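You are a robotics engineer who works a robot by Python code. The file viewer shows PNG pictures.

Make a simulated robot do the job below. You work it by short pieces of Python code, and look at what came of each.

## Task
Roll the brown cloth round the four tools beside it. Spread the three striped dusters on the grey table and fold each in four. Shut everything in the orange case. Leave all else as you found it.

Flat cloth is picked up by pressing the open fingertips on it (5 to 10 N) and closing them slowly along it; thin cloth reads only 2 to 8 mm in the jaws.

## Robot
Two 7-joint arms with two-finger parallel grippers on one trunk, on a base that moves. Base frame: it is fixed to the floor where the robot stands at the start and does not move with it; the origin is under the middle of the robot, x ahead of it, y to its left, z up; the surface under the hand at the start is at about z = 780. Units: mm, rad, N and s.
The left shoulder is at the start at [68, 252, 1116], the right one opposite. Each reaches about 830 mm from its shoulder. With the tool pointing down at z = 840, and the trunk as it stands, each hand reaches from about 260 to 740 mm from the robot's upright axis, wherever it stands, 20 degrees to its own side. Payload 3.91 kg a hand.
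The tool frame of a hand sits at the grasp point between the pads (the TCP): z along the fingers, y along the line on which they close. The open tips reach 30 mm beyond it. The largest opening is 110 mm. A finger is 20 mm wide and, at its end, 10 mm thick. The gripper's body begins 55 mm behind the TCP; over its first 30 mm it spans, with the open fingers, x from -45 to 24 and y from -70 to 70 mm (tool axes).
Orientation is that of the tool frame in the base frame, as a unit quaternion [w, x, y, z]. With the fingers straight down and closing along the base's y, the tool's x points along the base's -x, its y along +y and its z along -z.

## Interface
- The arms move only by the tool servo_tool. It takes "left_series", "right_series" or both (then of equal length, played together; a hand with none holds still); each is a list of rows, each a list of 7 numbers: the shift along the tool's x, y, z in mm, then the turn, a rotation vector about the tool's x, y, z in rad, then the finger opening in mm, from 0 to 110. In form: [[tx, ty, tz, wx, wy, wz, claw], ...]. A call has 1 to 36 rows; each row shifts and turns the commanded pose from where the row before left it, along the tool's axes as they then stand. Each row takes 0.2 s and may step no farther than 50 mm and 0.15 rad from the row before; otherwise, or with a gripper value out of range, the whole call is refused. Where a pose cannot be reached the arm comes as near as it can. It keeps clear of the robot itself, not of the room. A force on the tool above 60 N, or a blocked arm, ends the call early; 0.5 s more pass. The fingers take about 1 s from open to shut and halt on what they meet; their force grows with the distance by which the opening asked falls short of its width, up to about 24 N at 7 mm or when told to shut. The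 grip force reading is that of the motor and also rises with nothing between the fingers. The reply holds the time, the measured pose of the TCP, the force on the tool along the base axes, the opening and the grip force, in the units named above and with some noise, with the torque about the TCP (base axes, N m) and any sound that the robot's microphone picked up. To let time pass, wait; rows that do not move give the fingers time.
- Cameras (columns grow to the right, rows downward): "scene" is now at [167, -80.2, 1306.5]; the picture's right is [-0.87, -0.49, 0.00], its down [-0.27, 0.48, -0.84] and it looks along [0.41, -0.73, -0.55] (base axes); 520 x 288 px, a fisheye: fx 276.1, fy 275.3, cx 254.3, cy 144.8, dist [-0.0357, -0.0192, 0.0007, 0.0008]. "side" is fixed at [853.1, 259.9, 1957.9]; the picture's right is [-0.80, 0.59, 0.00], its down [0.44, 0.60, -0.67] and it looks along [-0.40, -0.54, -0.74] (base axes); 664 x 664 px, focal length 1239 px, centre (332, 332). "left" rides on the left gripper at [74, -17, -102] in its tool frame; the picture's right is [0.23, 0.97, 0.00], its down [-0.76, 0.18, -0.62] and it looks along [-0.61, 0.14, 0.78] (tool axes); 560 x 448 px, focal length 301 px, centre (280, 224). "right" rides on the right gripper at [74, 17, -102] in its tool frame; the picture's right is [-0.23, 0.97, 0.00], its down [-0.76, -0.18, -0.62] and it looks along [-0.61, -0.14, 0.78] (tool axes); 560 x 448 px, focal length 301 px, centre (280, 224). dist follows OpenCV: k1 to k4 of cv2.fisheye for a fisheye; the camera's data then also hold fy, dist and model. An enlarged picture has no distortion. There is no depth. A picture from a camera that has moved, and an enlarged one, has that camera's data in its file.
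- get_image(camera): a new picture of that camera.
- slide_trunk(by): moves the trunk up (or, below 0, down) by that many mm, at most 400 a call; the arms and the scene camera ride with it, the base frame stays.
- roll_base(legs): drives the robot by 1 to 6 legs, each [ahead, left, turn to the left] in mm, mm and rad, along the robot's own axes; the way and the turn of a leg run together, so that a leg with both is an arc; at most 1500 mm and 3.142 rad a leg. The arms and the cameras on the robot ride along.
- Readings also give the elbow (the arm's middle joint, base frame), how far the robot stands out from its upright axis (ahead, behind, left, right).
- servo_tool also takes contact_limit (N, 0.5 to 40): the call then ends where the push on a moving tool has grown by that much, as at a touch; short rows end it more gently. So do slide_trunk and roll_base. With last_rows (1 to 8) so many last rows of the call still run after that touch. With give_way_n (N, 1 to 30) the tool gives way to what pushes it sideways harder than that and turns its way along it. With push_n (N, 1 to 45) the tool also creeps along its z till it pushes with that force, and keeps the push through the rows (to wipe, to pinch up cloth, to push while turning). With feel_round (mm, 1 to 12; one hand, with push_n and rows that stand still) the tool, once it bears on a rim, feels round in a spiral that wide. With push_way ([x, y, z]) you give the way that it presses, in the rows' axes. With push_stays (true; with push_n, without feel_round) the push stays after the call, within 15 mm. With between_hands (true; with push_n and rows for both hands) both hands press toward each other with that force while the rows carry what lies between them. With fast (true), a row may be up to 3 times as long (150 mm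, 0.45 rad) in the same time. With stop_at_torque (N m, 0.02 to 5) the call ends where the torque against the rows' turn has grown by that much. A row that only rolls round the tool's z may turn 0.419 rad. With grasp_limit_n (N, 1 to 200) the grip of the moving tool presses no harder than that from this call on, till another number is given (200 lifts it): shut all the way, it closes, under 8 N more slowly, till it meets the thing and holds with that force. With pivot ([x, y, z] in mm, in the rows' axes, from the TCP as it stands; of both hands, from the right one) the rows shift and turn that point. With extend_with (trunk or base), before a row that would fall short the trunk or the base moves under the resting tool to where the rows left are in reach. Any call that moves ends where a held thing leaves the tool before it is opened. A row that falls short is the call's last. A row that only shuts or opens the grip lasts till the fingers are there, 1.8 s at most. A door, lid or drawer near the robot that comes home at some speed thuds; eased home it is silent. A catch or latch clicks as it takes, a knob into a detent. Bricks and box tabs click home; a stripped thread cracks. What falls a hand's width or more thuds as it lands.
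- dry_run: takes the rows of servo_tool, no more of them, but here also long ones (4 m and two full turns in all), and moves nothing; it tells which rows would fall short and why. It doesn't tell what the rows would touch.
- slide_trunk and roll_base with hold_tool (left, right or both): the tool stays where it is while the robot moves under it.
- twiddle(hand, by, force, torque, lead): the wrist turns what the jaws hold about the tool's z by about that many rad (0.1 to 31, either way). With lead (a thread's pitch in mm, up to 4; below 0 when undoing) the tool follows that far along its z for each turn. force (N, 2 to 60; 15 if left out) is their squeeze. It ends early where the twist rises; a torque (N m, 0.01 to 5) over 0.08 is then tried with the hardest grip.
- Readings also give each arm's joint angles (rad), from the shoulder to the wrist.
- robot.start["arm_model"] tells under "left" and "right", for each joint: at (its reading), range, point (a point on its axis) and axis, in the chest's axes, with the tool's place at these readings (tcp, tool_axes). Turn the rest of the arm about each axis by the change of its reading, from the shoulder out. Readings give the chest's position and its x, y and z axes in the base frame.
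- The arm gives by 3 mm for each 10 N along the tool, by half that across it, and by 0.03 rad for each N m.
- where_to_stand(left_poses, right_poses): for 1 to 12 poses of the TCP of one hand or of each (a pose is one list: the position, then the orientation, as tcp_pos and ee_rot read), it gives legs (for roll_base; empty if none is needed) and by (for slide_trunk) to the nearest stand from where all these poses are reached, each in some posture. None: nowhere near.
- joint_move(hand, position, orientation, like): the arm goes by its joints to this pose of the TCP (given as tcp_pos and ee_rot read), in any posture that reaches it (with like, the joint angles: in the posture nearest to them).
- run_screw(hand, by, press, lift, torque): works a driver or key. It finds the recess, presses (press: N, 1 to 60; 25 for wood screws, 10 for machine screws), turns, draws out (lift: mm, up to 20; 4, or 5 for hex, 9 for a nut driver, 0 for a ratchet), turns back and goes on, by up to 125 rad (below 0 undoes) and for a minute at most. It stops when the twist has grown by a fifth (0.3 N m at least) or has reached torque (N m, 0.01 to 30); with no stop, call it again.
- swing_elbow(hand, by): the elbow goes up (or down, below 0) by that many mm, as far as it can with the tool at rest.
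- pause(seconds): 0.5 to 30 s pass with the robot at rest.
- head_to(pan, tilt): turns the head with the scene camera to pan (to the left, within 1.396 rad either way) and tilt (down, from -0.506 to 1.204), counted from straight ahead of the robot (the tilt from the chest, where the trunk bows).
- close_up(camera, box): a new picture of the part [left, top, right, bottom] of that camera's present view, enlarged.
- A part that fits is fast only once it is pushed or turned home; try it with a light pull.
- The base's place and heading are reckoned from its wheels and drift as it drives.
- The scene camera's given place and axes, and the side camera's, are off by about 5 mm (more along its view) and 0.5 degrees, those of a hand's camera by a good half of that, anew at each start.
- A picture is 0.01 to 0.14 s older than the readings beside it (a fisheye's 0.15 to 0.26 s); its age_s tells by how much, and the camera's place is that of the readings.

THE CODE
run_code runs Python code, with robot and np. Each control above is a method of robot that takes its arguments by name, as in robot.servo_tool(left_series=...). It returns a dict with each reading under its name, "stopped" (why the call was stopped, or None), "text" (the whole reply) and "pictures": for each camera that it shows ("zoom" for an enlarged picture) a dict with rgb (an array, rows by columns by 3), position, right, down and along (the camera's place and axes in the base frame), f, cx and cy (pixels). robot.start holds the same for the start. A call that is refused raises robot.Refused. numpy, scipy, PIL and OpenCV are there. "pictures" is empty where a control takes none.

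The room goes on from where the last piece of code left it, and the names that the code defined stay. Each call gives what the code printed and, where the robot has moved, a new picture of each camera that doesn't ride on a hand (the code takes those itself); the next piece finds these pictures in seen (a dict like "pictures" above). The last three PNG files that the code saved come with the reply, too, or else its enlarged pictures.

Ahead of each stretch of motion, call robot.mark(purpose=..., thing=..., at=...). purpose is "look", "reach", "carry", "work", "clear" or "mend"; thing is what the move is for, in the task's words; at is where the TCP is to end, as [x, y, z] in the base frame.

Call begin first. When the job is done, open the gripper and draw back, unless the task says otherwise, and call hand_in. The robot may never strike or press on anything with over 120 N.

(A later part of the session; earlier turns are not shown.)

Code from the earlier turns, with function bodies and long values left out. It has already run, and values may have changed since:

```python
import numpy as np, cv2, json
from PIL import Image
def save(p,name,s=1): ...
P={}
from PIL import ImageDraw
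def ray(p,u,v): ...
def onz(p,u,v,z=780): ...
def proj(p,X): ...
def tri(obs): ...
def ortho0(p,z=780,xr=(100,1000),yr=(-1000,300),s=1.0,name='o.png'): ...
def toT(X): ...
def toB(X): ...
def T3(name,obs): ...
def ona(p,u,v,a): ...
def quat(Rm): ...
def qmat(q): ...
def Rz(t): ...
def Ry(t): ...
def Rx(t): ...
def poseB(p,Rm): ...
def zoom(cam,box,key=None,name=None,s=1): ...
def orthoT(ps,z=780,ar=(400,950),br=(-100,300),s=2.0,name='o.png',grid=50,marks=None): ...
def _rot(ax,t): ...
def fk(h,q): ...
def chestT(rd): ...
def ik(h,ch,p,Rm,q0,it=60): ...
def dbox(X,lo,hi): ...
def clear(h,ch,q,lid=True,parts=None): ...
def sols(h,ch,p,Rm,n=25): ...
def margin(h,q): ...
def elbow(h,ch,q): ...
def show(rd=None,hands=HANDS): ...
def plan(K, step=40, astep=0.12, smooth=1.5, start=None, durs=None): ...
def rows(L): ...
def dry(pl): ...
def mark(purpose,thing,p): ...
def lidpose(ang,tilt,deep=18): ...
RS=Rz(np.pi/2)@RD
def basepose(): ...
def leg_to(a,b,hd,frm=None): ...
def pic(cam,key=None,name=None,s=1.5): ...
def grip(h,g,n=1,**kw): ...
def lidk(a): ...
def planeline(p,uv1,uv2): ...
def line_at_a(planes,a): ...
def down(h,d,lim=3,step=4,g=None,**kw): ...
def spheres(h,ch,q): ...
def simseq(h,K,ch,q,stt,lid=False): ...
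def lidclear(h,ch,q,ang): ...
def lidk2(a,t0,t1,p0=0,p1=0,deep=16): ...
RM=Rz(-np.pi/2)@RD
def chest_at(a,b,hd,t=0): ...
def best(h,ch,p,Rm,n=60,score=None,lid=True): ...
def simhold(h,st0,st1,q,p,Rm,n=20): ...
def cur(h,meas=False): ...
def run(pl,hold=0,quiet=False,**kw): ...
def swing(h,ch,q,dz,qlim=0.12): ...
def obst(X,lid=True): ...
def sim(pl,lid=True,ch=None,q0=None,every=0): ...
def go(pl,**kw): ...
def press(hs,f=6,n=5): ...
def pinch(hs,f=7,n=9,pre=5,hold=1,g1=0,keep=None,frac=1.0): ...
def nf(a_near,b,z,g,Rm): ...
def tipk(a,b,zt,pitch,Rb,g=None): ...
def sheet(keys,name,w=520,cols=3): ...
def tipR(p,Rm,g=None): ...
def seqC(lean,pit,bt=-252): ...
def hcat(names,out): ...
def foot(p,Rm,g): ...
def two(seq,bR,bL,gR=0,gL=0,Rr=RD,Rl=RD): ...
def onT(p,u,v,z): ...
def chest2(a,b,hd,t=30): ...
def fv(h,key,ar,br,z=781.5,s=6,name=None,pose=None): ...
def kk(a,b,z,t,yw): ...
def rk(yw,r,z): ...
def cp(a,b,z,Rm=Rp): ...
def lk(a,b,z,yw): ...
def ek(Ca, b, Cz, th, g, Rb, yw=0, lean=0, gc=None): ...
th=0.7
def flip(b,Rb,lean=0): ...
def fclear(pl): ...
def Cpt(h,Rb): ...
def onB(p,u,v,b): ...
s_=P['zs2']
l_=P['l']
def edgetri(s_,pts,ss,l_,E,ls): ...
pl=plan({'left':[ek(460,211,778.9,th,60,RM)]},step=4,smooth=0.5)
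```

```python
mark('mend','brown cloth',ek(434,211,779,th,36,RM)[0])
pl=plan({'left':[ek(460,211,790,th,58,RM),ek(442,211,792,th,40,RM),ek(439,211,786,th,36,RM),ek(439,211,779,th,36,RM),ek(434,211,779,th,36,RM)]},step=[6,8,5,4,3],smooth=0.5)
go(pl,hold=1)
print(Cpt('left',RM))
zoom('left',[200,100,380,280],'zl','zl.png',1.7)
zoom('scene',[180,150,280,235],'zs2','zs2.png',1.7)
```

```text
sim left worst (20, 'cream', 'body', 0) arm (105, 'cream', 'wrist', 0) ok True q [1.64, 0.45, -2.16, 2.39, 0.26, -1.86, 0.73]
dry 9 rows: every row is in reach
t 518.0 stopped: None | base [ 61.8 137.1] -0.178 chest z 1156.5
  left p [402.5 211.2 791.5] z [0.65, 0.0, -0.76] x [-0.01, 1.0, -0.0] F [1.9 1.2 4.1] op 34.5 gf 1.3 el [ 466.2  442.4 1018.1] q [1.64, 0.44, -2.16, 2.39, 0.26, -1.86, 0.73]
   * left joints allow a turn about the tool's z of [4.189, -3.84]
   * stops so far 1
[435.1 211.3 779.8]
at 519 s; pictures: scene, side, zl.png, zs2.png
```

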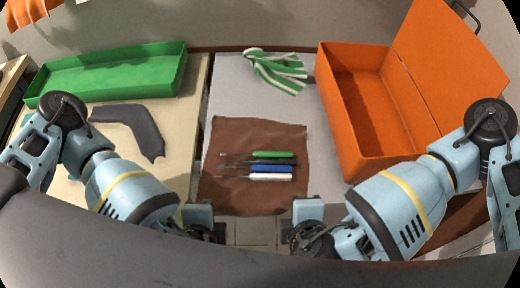

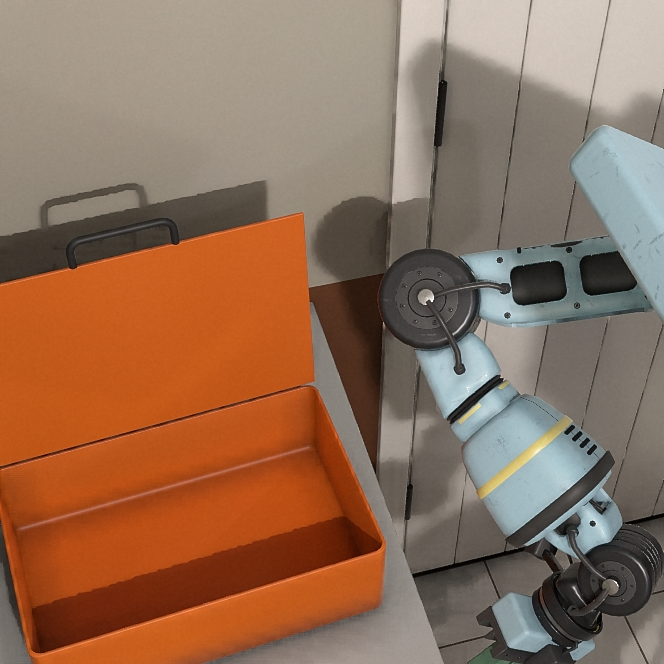

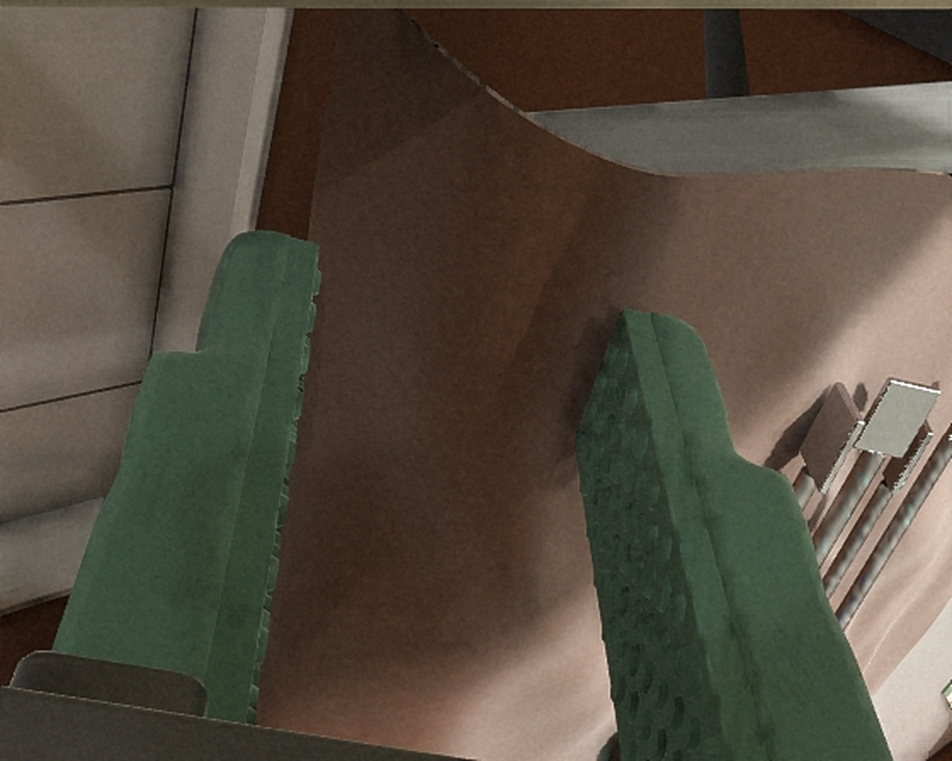

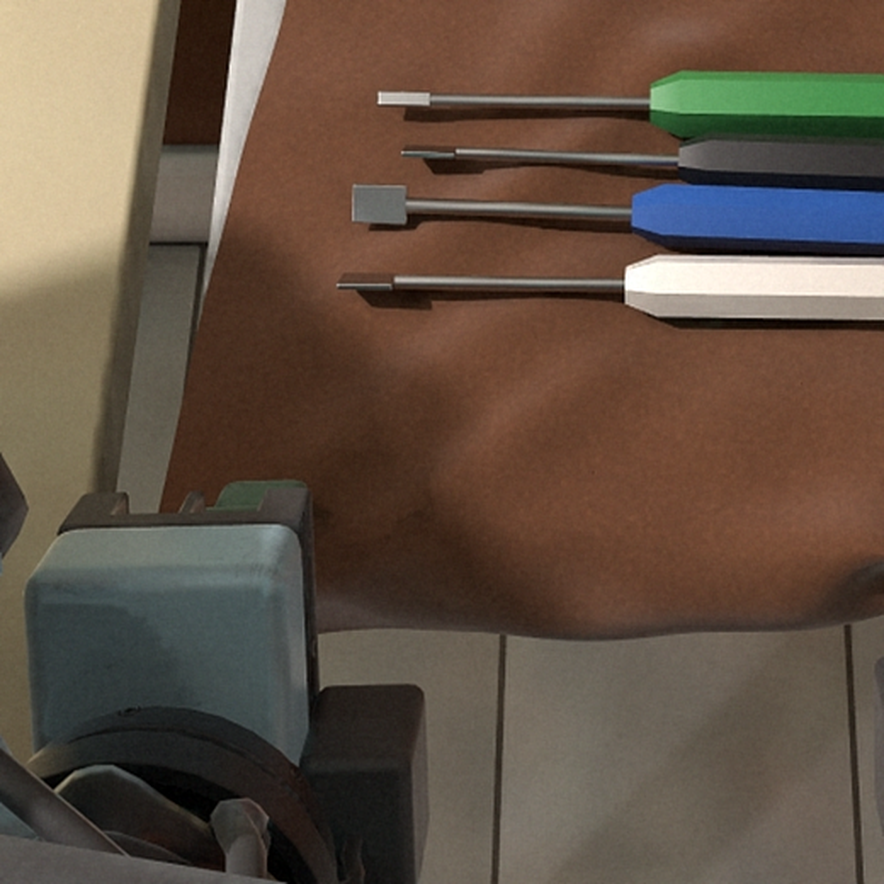

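```python
mark('mend','brown cloth',ek(457,211,779,th,39,RM)[0])
pl=plan({'left':[ek(436,211,778.7,th,58,RM),ek(457,211,778.7,th,58,RM),ek(457,211,778.7,th,39,RM)]},step=[2.5,6,2.5],smooth=0.5)
go(pl,hold=1)
print(Cpt('left',RM))
zoom('left',[200,100,380,280],'zl','zl.png',1.7)
zoom('scene',[180,150,280,235],'zs2','zs2.png',1.7)
```

```text
sim left worst (21, 'cream', 'body', 6) arm (102, 'cream', 'fore', 4) ok True q [1.68, 0.47, -2.15, 2.36, 0.28, -1.78, 0.7]
dry 12 rows: every row is in reach
t 521.6 stopped: None | base [ 61.8 137.1] -0.178 chest z 1156.5
  left p [423.5 211.1 790.5] z [0.64, 0.01, -0.77] x [-0.01, 1.0, 0.0] F [-0.2  1.   5.2] op 37.7 gf 1.3 el [ 467.7  452.7 1028. ] q [1.67, 0.48, -2.14, 2.36, 0.28, -1.79, 0.69]
   * left joints allow a turn about the tool's z of [4.189, -3.84]
   * stops so far 1
[457.3 211.4 779.7]
at 522 s; pictures: scene, side, zl.png, zs2.png
```

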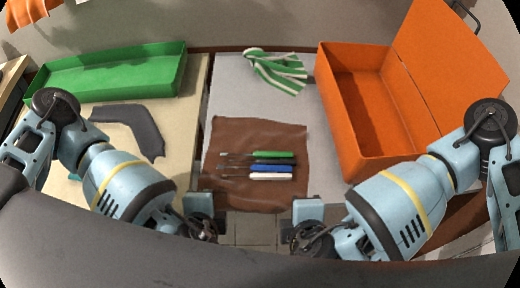

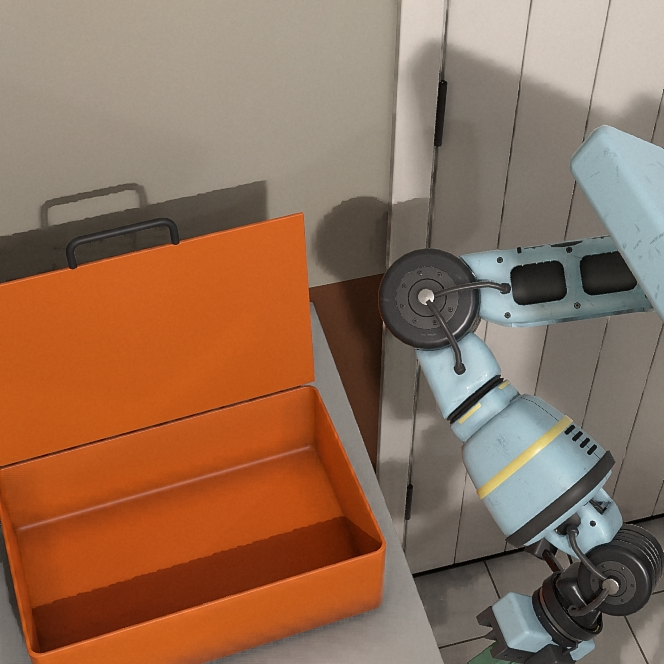

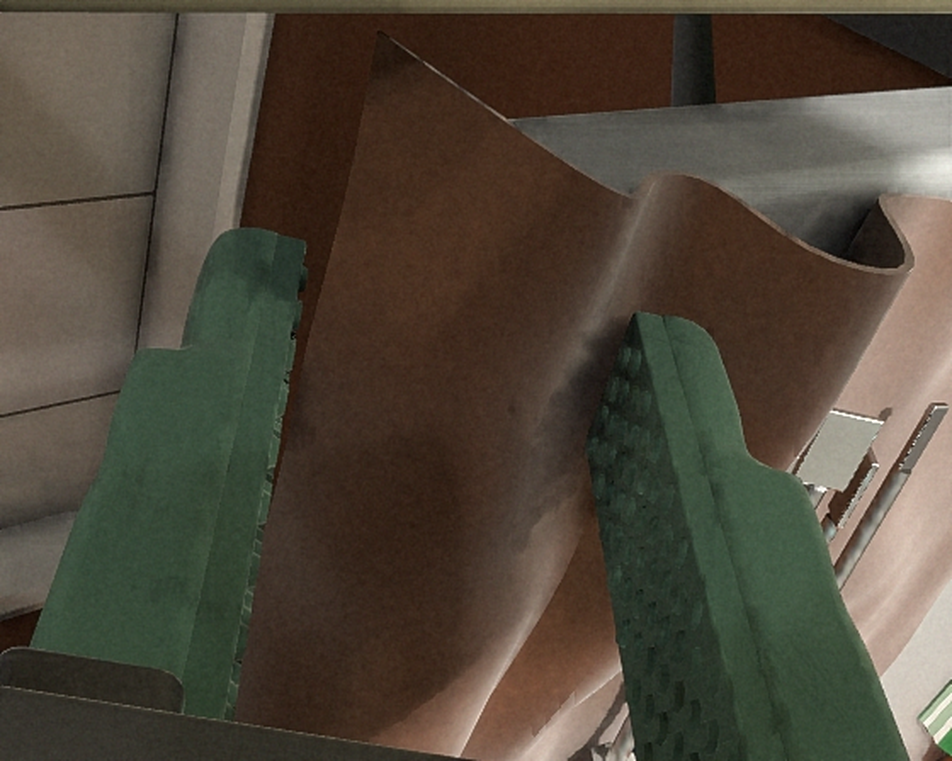

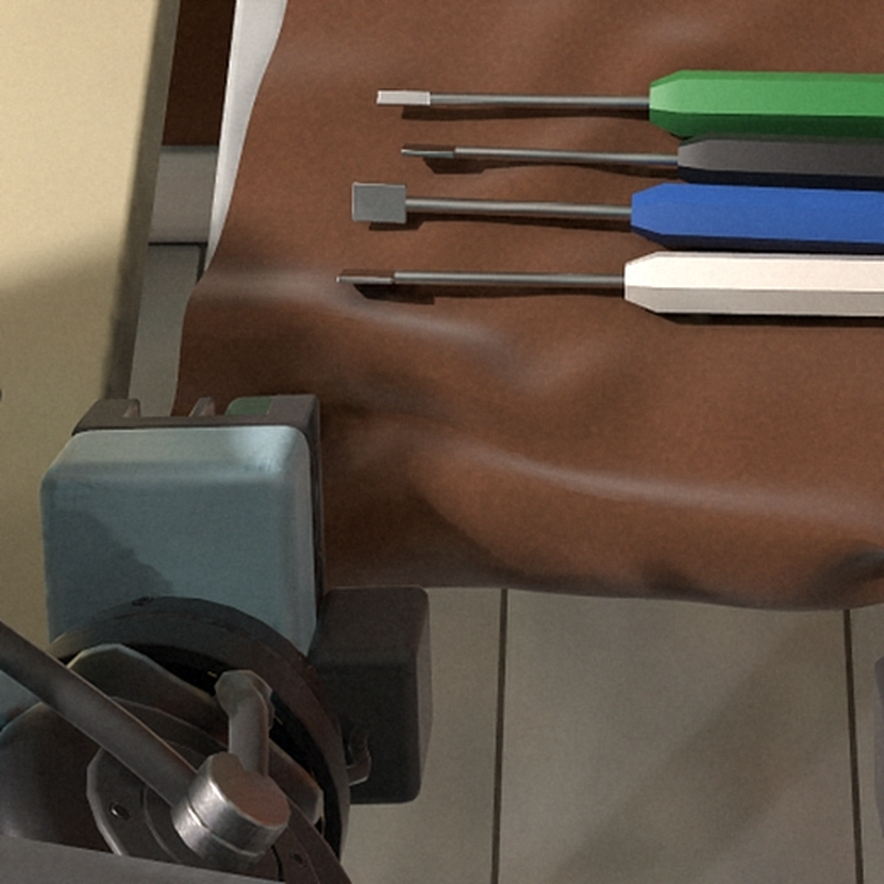

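```python
def nk(Na,b,Nz,th,g,Rb,gc=None):
    return ek(Na+g*np.cos(th),b,Nz+g*np.sin(th),th,g,Rb,gc=gc)
mark('mend','brown cloth',nk(426,211,783,th,0,RM)[0])
pl=plan({'left':[nk(427.5,211,766,th,36,RM),nk(427,211,779,th,26,RM),nk(427,211,782,th,10,RM),nk(427,211,783,th,0,RM)]},step=[7,7,5,4],smooth=0.5)
go(pl,hold=2)
zoom('left',[200,100,380,280],'zl','zl.png',1.7)
zoom('scene',[190,105,320,235],'zs','zs.png',1.7)
```

```text
sim left worst (25, 'cream', 'body', 0) arm (110, 'cream', 'wrist', 0) ok True q [1.67, 0.46, -2.13, 2.42, 0.3, -1.86, 0.7]
dry 7 rows: every row is in reach
t 523.5 stopped: None | base [ 61.8 137.1] -0.178 chest z 1156.7
  left p [409.  211.6 805.4] z [0.64, 0.0, -0.76] x [-0.01, 1.0, -0.0] F [0.8 1.  0.5] op 2.8 gf 6.8 el [ 470.   446.8 1028.2] q [1.68, 0.46, -2.13, 2.42, 0.3, -1.86, 0.71]
   * left_mean force [1.21, 0.65, 0.43]
   * right_mean force [-1.63, 0.84, 1.27]
   * left joints allow a turn about the tool's z of [4.189, -3.84]
   * stops so far 1
at 524 s; pictures: scene, side, zl.png, zs.png
```

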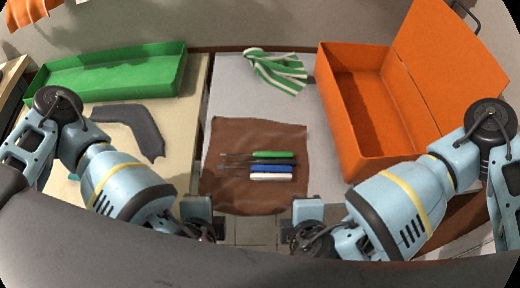

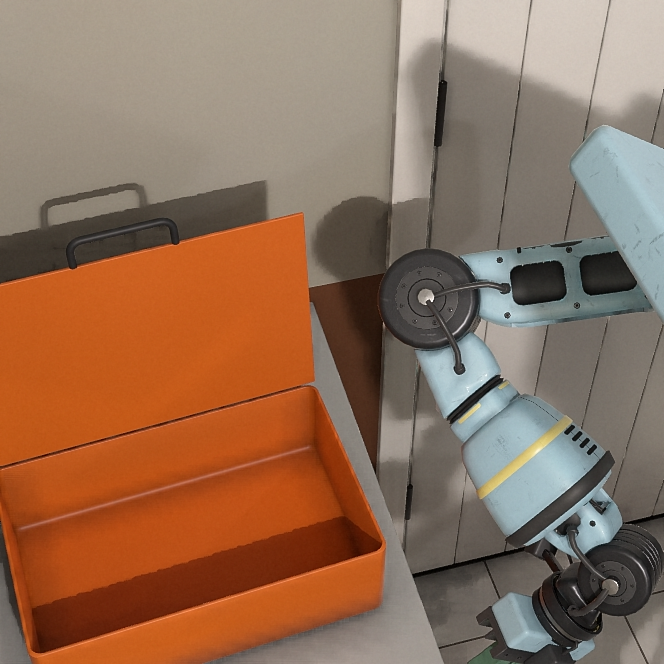

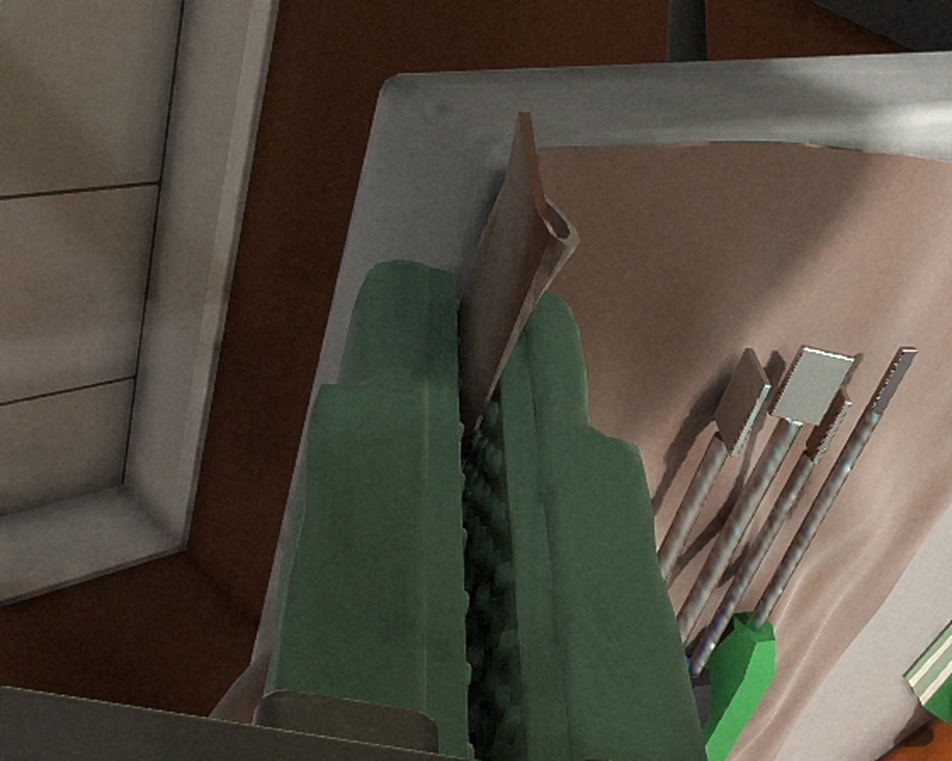

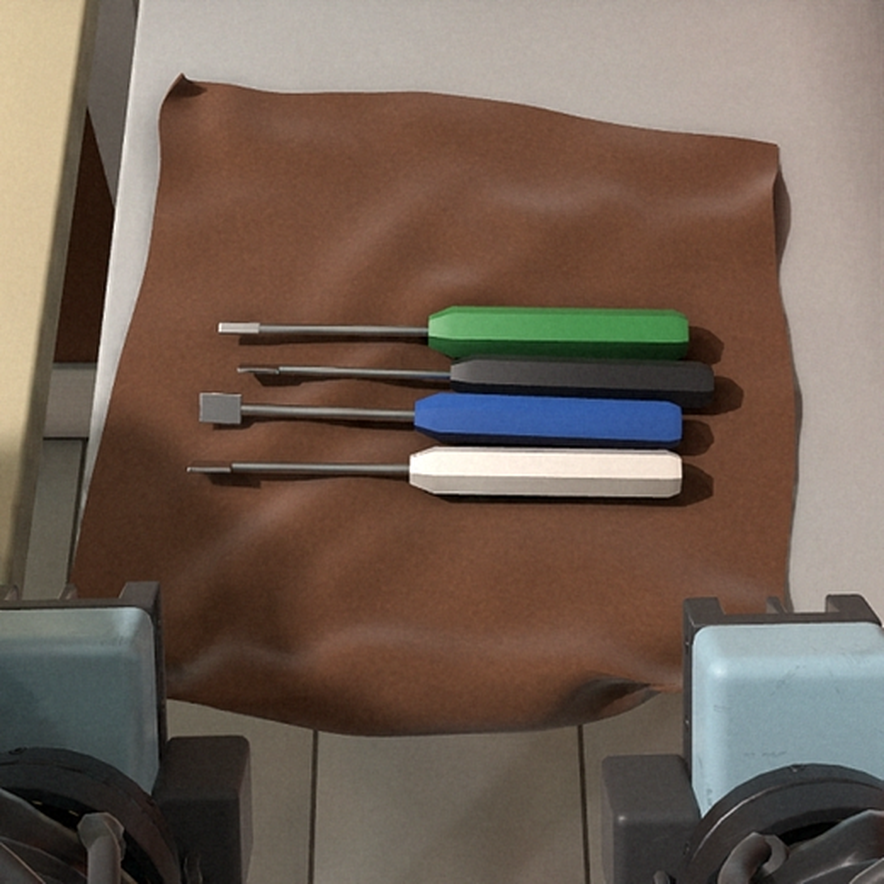

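```python
grip('left',0)
seq=[(430,812,0.55),(458,845,0.3),(498,858,0.03),(535,850,-0.2),(562,828,-0.36),(577,806,-0.44)]
KL=[ek(a+(6 if i<2 else 2),212-8*i/5,z-(4 if 0<i<5 else 0),t*(1.2 if t<0 else 1),0,RM) for i,(a,z,t) in enumerate(seq)]
KR=[ek(a,26-7*i/5,z,t,0,RS,lean=0.14*min(1,i/3)) for i,(a,z,t) in enumerate(seq)]
pl=plan({'left':KL,'right':KR},step=16,astep=0.12)
mark('work','brown cloth',KR[-1][0])
go(pl)
pic('left','l','l.png',1.5);pic('right','r','r.png',1.5)
zoom('scene',[190,95,320,225],'zs','zs.png',1.7)
```

```text
t 523.8 stopped: None | base [ 61.8 137.1] -0.178 chest z 1156.7
  left p [409.  211.6 805.4] z [0.64, 0.0, -0.76] x [-0.01, 1.0, -0.0] F [0.8 1.2 0.4] op 2.8 gf 7.1 el [ 470.   446.8 1028.2] q [1.68, 0.46, -2.13, 2.42, 0.3, -1.86, 0.71]
   * left_mean force [1.15, 0.69, 0.45]
   * right_mean force [-1.64, 0.85, 1.34]
   * left joints allow a turn about the tool's z of [4.189, -3.84]
   * stops so far 1
 sim left worst (38, 'cream', 'body', 0) arm (123, 'cream', 'fore', 0) ok True q [1.8, 0.42, -1.67, 1.14, 1.88, -1.65, -0.68]
 sim right worst (36, 'caseL', 'cam', 18) arm (69, 'lid', 'elbow', 4) ok True q [1.85, -0.22, -1.92, 0.5, 1.87, -1.73, -1.07]
dry 18 rows: every row is in reach
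t 527.9 stopped: None | base [ 61.7 137. ] -0.178 chest z 1157.4
  left p [593.4 202.8 831.5] z [-0.51, 0.0, -0.86] x [0.0, 1.0, -0.0] F [-1.5 -1.3 -1.6] op 2.8 gf 7.0 el [ 487.4  423.6 1071. ] q [1.78, 0.41, -1.63, 1.13, 1.85, -1.66, -0.68]
  right p [590.4  22.7 832.5] z [-0.43, -0.14, -0.89] x [0.06, -0.99, 0.13] F [-0.7  0.1 -0.6] op 2.8 gf 24.0 el [ 398.4  -72.2 1081.9] q [1.83, -0.24, -1.88, 0.46, 1.82, -1.75, -1.08]
   * left joints allow a turn about the tool's z of [2.269, -4.014]
   * right joints allow a turn about the tool's z of [4.014, -1.92]
   * stops so far 1
at 528 s; pictures: scene, side, l.png, r.png, zs.png
```

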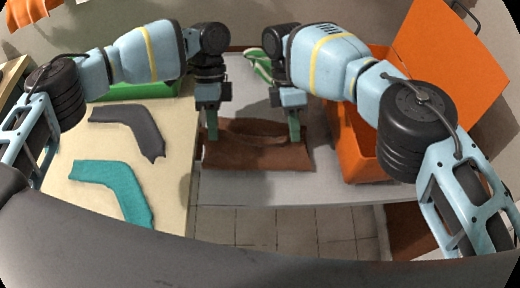

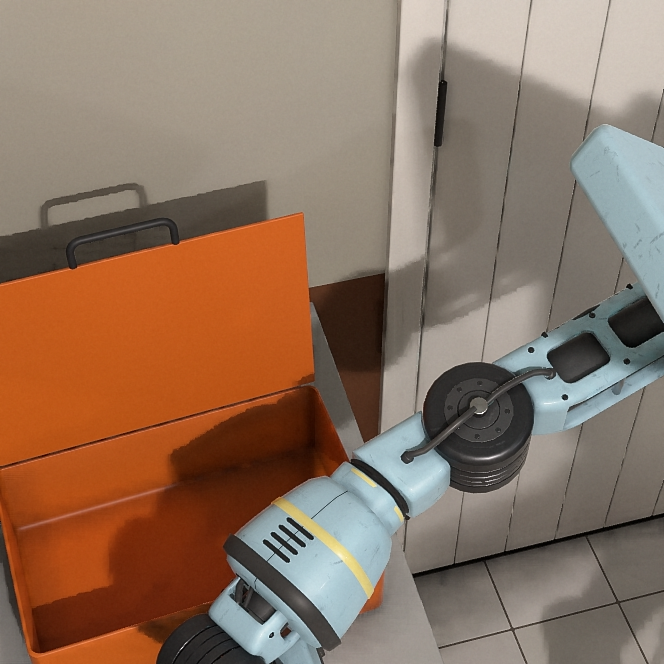

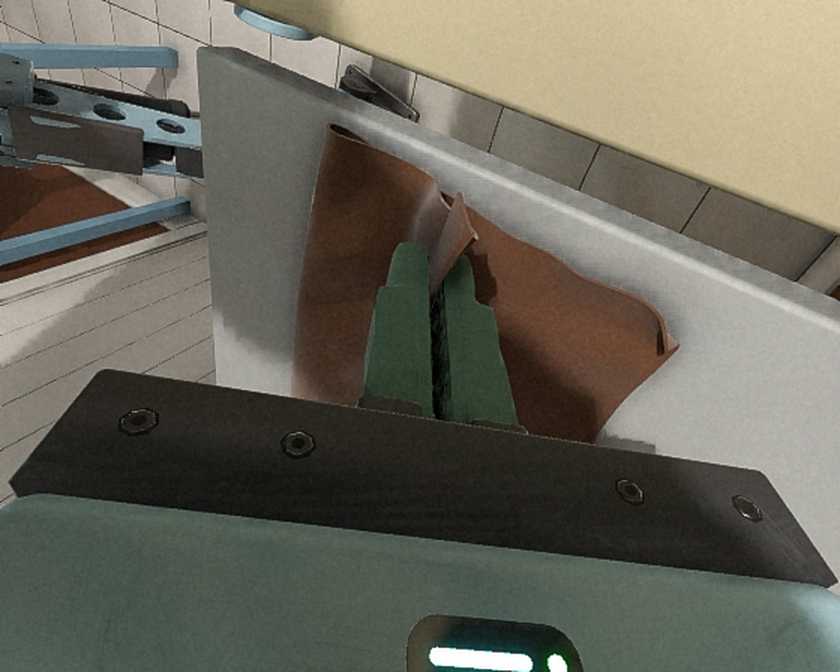

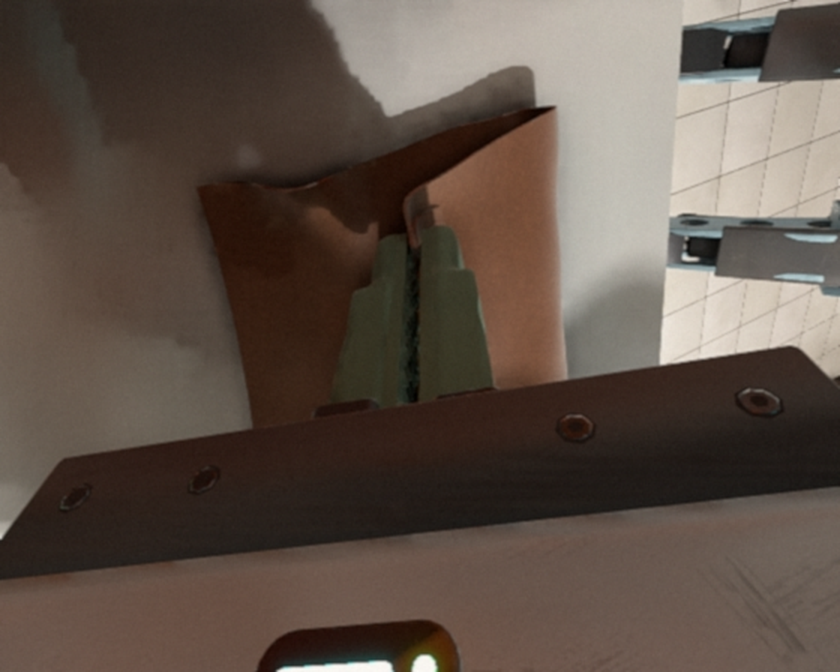

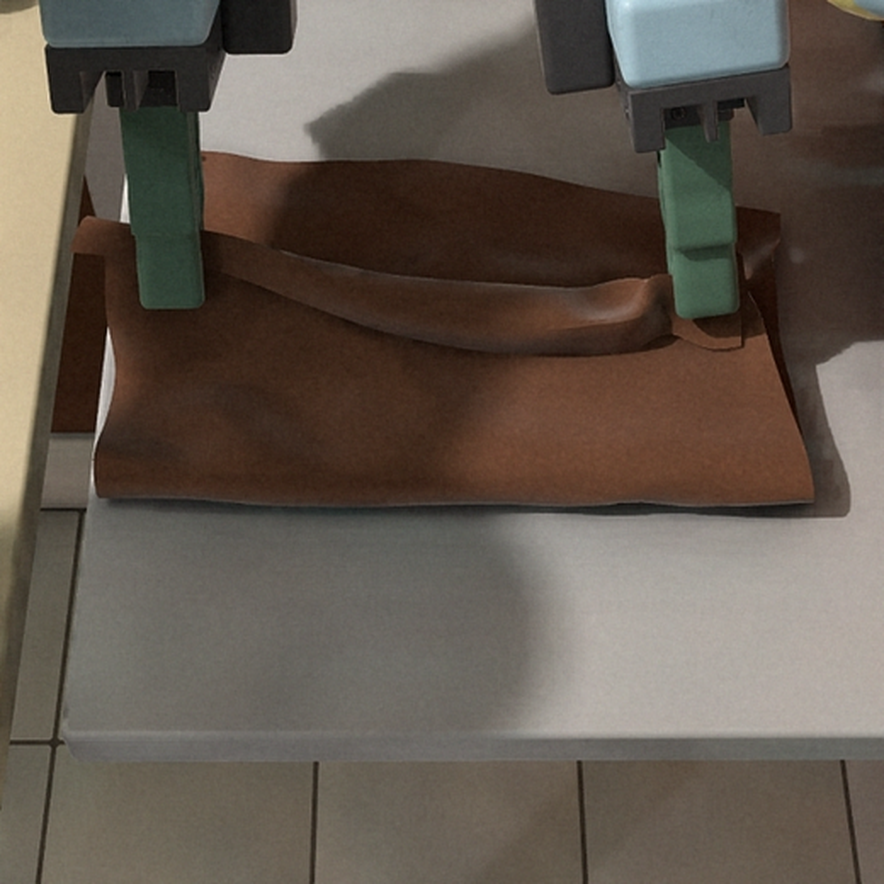

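```python
orthoT(P['zs'],z=790,ar=(440,700),br=(-40,250),s=3.3,name='o.png',grid=20);
zoom('right',[120,40,400,264],'zr','zr.png',1.6)
zoom('left',[190,60,470,284],'zl','zl.png',1.6)
```

```text
at 528 s; pictures: o.png, zr.png, zl.png
```

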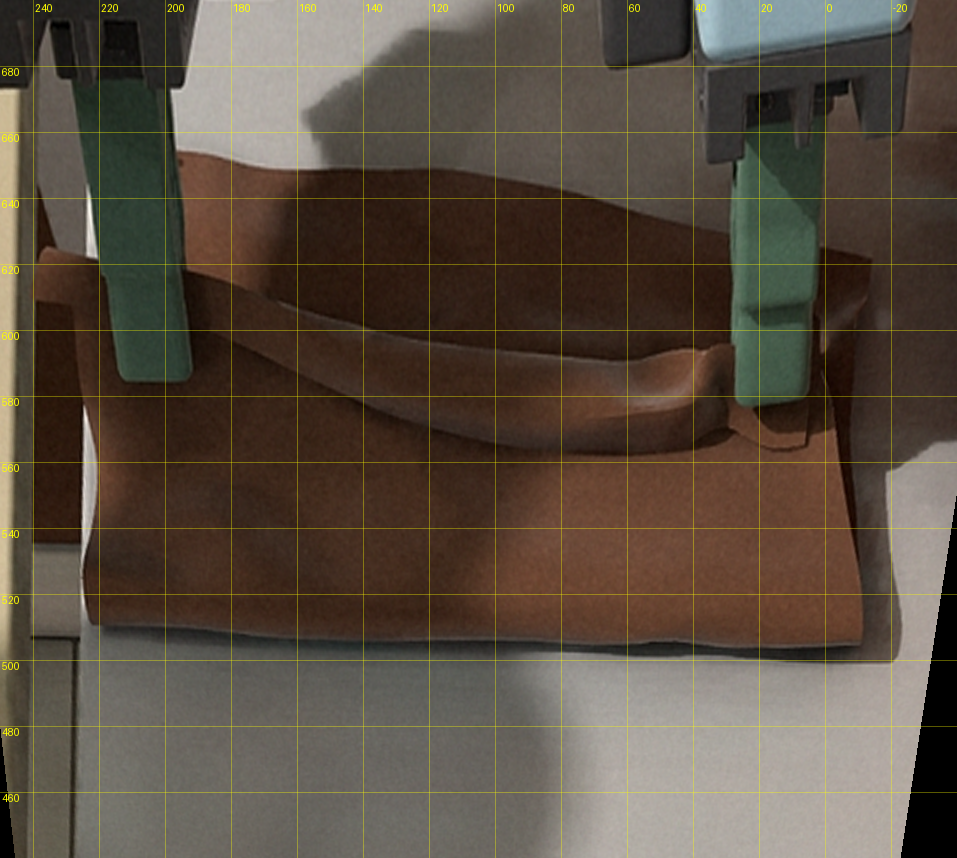

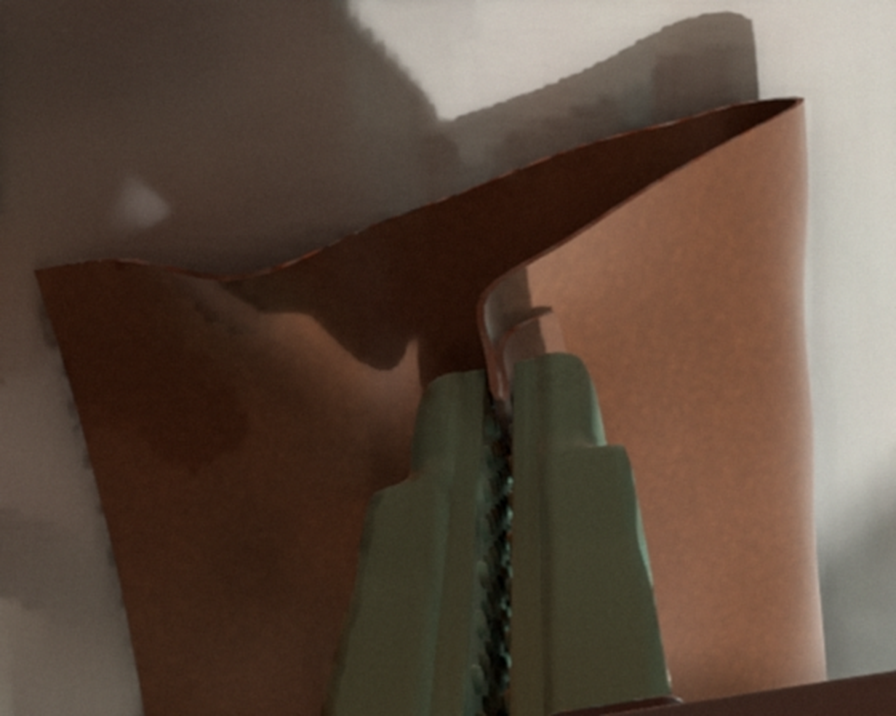

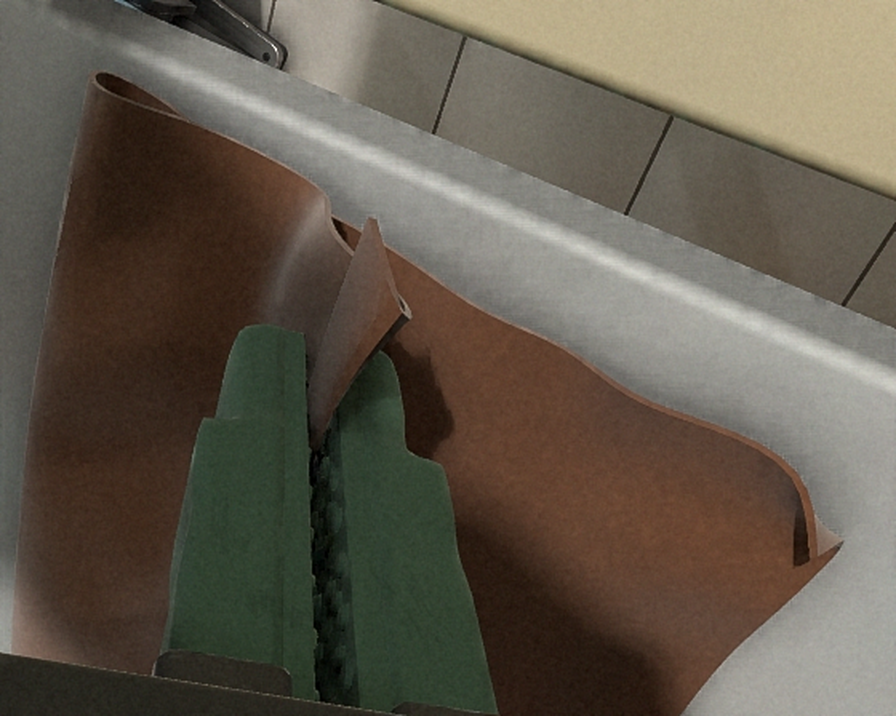

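```python
def tk(a,b,z,th,g,Rb,lean=0,yw=0): return tipR((a,b,z),Rz(yw)@Ry(-th)@Rx(-lean)@Rb,g)
KL=[tk(581,203,796,-0.55,0,RM),tk(583,203,796,-0.55,18,RM),tk(606,203,797,-0.35,18,RM),tk(622,203,812,-0.15,22,RM),tk(640,204,840,0,30,RM)]
KR=[tk(579,19,798,-0.43,0,RS,0.14),tk(580,19,798,-0.42,18,RS,0.14),tk(603,18,799,-0.28,18,RS,0.14),tk(612,14,815,-0.15,22,RS,0.14),tk(615,8,840,0,30,RS,0.14)]
pl=plan({'left':KL,'right':KR},step=[6,10,10,14,18],durs=[0,2.5,0,0,0],smooth=0.8)
mark('work','brown cloth',KR[-1][0])
go(pl)
pic('left','l','l.png',1.5);pic('right','r','r.png',1.5)
zoom('scene',[190,95,320,205],'zs','zs.png',1.7)
```

```text
sim left worst (59, 'table', 'body', 3) arm (151, 'tray', 'wrist', 3) ok True q [1.92, 0.55, -1.68, 1.49, 1.5, -1.4, -0.43]
 sim right worst (30, 'caseL', 'cam', 3) arm (80, 'caseL', 'fore', 3) ok True q [2.04, 0.05, -1.91, 1.15, 1.64, -1.38, -0.66]
dry 11 rows: every row is in reach
t 530.6 stopped: None | base [ 61.8 137.1] -0.178 chest z 1156.1
  left p [640.5 203.4 869.6] z [-0.0, -0.0, -1.0] x [0.01, 1.0, -0.0] F [-0.9 -0.  -0.4] op 30.6 gf 0.1 el [ 486.6  465.1 1116.8] q [1.93, 0.54, -1.7, 1.49, 1.51, -1.39, -0.44]
  right p [614.9  11.8 869.5] z [0.0, -0.14, -0.99] x [0.0, -0.99, 0.14] F [-0.4  0.  -0.6] op 30.4 gf 0.1 el [ 406.2 -171.  1147.8] q [2.05, 0.05, -1.93, 1.16, 1.66, -1.36, -0.66]
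   * left joints allow a turn about the tool's z of [2.443, -3.491]
   * right joints allow a turn about the tool's z of [3.665, -2.269]
   * stops so far 1
at 531 s; pictures: scene, side, l.png, r.png, zs.png
```

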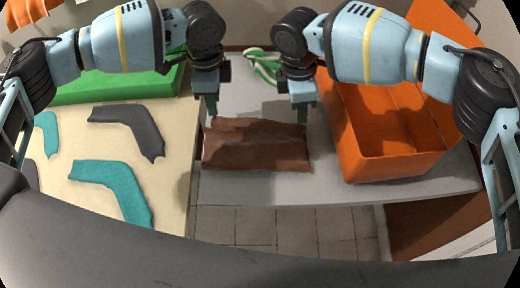

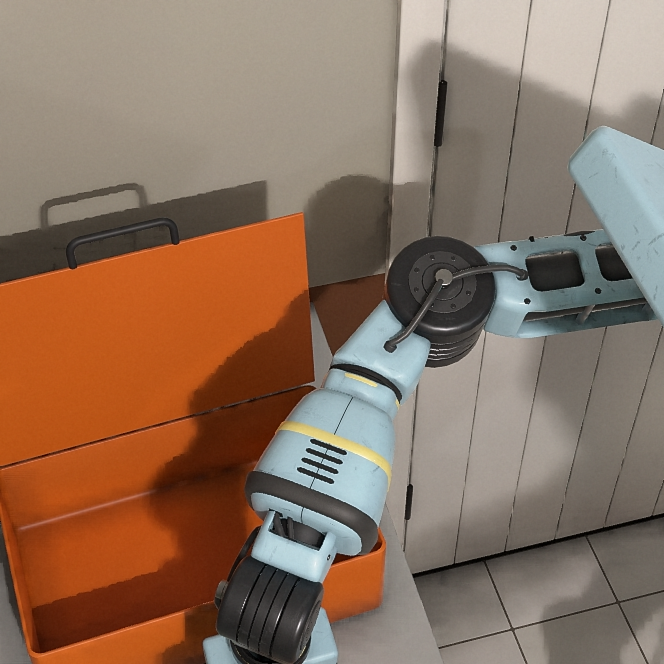

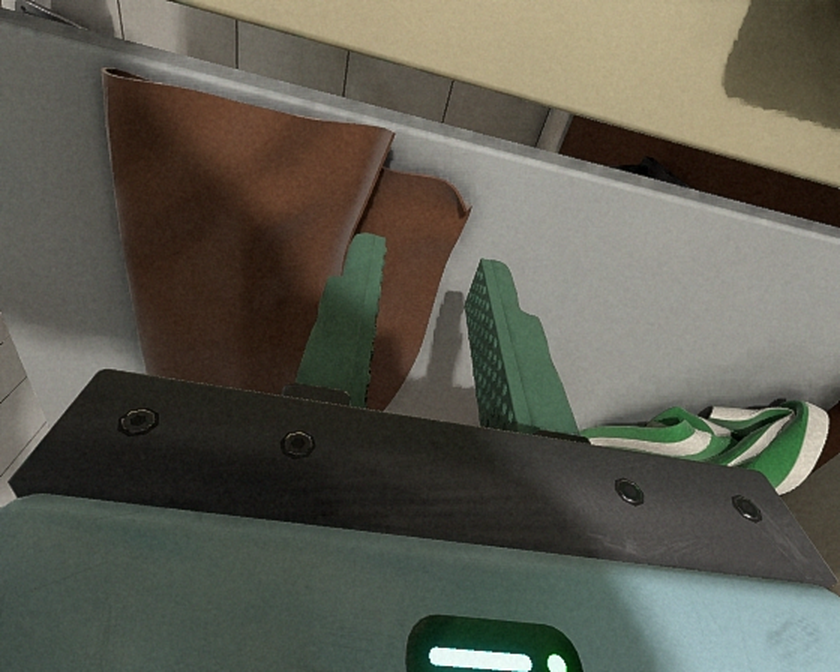

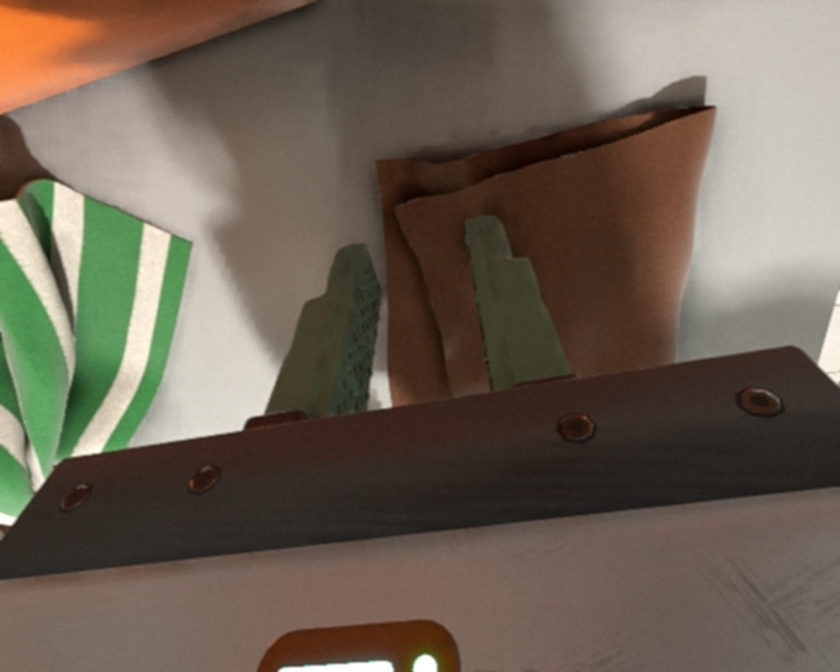

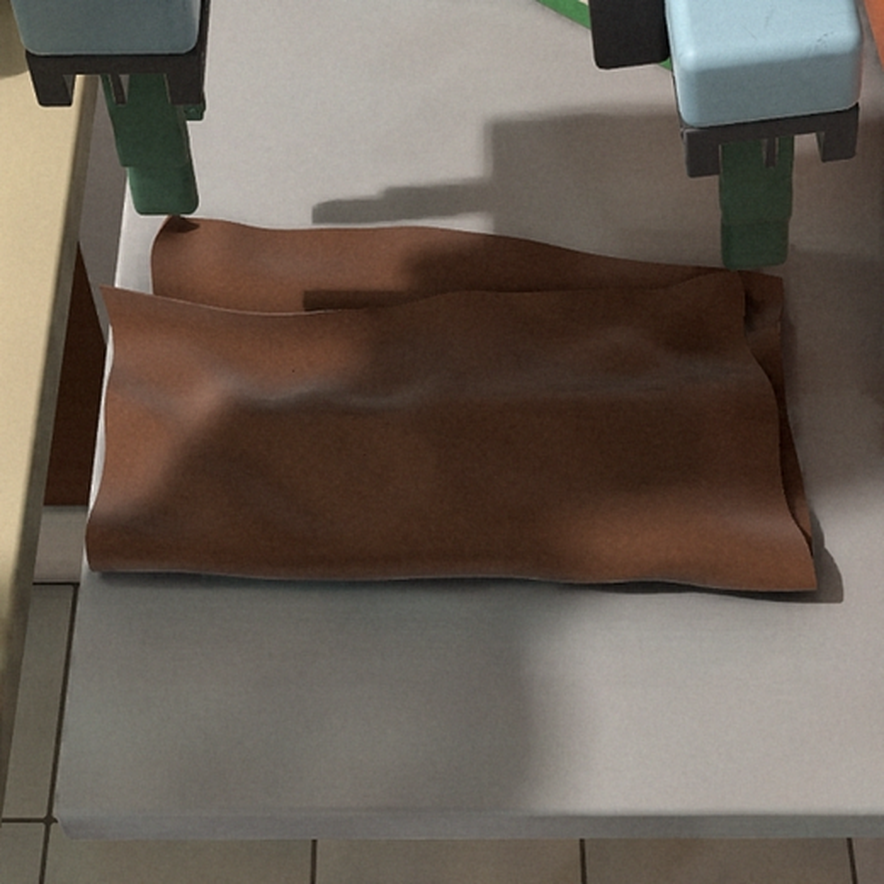

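```python
orthoT(P['zs'],z=786,ar=(460,690),br=(-40,250),s=3.3,name='o.png',grid=20);
im=orthoT(P['zs'],z=797,ar=(460,690),br=(-40,250),s=3.3,name=None)
g=im.astype(float).mean(2);g=np.clip((g-25)*4,0,255).astype(np.uint8)
I=Image.fromarray(g).convert('RGB');d=ImageDraw.Draw(I)
for a in range(480,680,20): d.line([(0,(690-a)*3.3),(25,(690-a)*3.3)],fill=(255,0,0));d.text((27,(690-a)*3.3-5),str(a),fill=(255,0,0))
I.save('o2.png')
```

```text
at 531 s; pictures: o.png, o2.png
```

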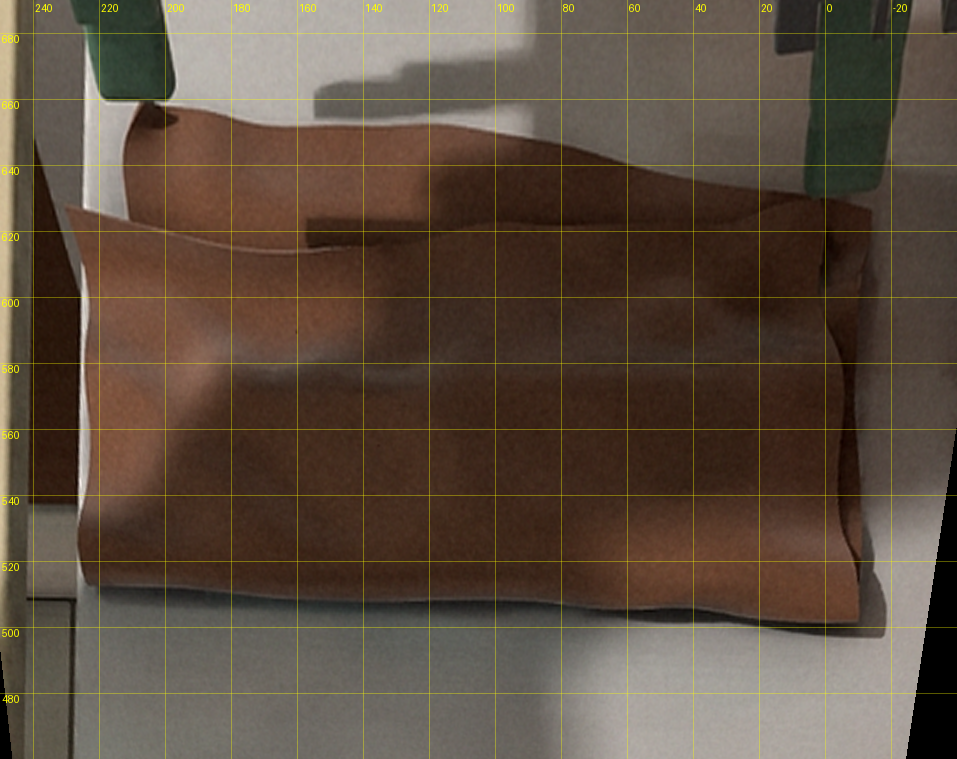

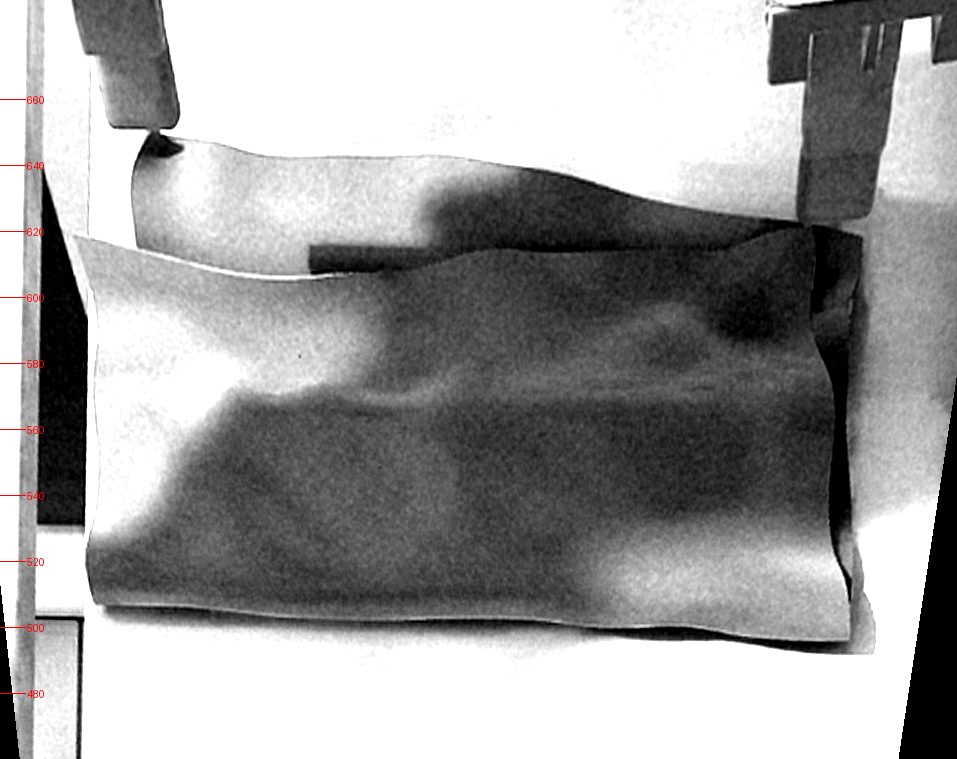

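```python
KR=[tk(595,50,835,0,10,RS,0.07),tk(573,98,818,0,0,RS),tk(573,98,806,0,0,RS)]
KL=[tk(650,215,845,0,30,RM),tk(655,228,850,0,30,RM),tk(655,228,850,0,30,RM)]
pl=plan({'left':KL,'right':KR},step=[25,22,9],smooth=1)
mark('work','brown cloth',KR[-1][0])
go(pl)
down('right',12,lim=2,step=2.5)
pic('left','l','l.png',1.5)
```

```text
sim left worst (138, 'tray', 'body', 5) arm (211, 'wallB', 'wrist', 5) ok True q [1.95, 0.59, -1.7, 1.47, 1.53, -1.4, -0.5]
 sim right worst (71, 'caseL', 'cam', 0) arm (117, 'caseL', 'fore', 7) ok True q [1.98, -0.03, -1.91, 1.23, 1.64, -1.24, -0.5]
dry 7 rows: every row is in reach
t 532.4 stopped: None | base [ 61.8 137.1] -0.178 chest z 1155.1
  left p [654.9 227.6 879.4] z [-0.0, 0.01, -1.0] x [-0.0, 1.0, 0.01] F [-0.6  0.1 -0.2] op 30.6 gf 0.1 el [ 483.9  478.1 1121. ] q [1.95, 0.58, -1.69, 1.46, 1.52, -1.41, -0.5]
  right p [573.1  98.3 836. ] z [0.0, -0.0, -1.0] x [-0.01, -1.0, 0.0] F [-0.5 -0.1 -0.6] op 0.0 gf 18.0 el [ 408.4 -143.3 1123. ] q [1.98, -0.03, -1.91, 1.24, 1.64, -1.24, -0.49]
   * left joints allow a turn about the tool's z of [2.443, -3.491]
   * right joints allow a turn about the tool's z of [3.491, -2.443]
   * stops so far 1
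t 534.1 stopped: stopped in row 5 (right hand): the force on the tool changed by as much as was asked; the commanded pose now lies on the row's line, as far along as the tool got | base [ 61.8 137.1] -0.178 chest z 1155.1
  right p [573.1  98.8 827.5] z [0.0, -0.0, -1.0] x [-0.01, -1.0, 0.0] F [-0.5 -0.2  0.5] op 0.0 gf 17.8 el [ 408.3 -142.3 1117. ] q [1.96, -0.03, -1.91, 1.22, 1.63, -1.23, -0.49]
   * right joints allow a turn about the tool's z of [3.491, -2.443]
   * stops so far 1
   * stopped in row 5 (right hand) the force on the tool changed by as much as was asked; the commanded pose now lies on the row's line, as far along as the tool got
at 534 s; pictures: scene, side, l.png
```

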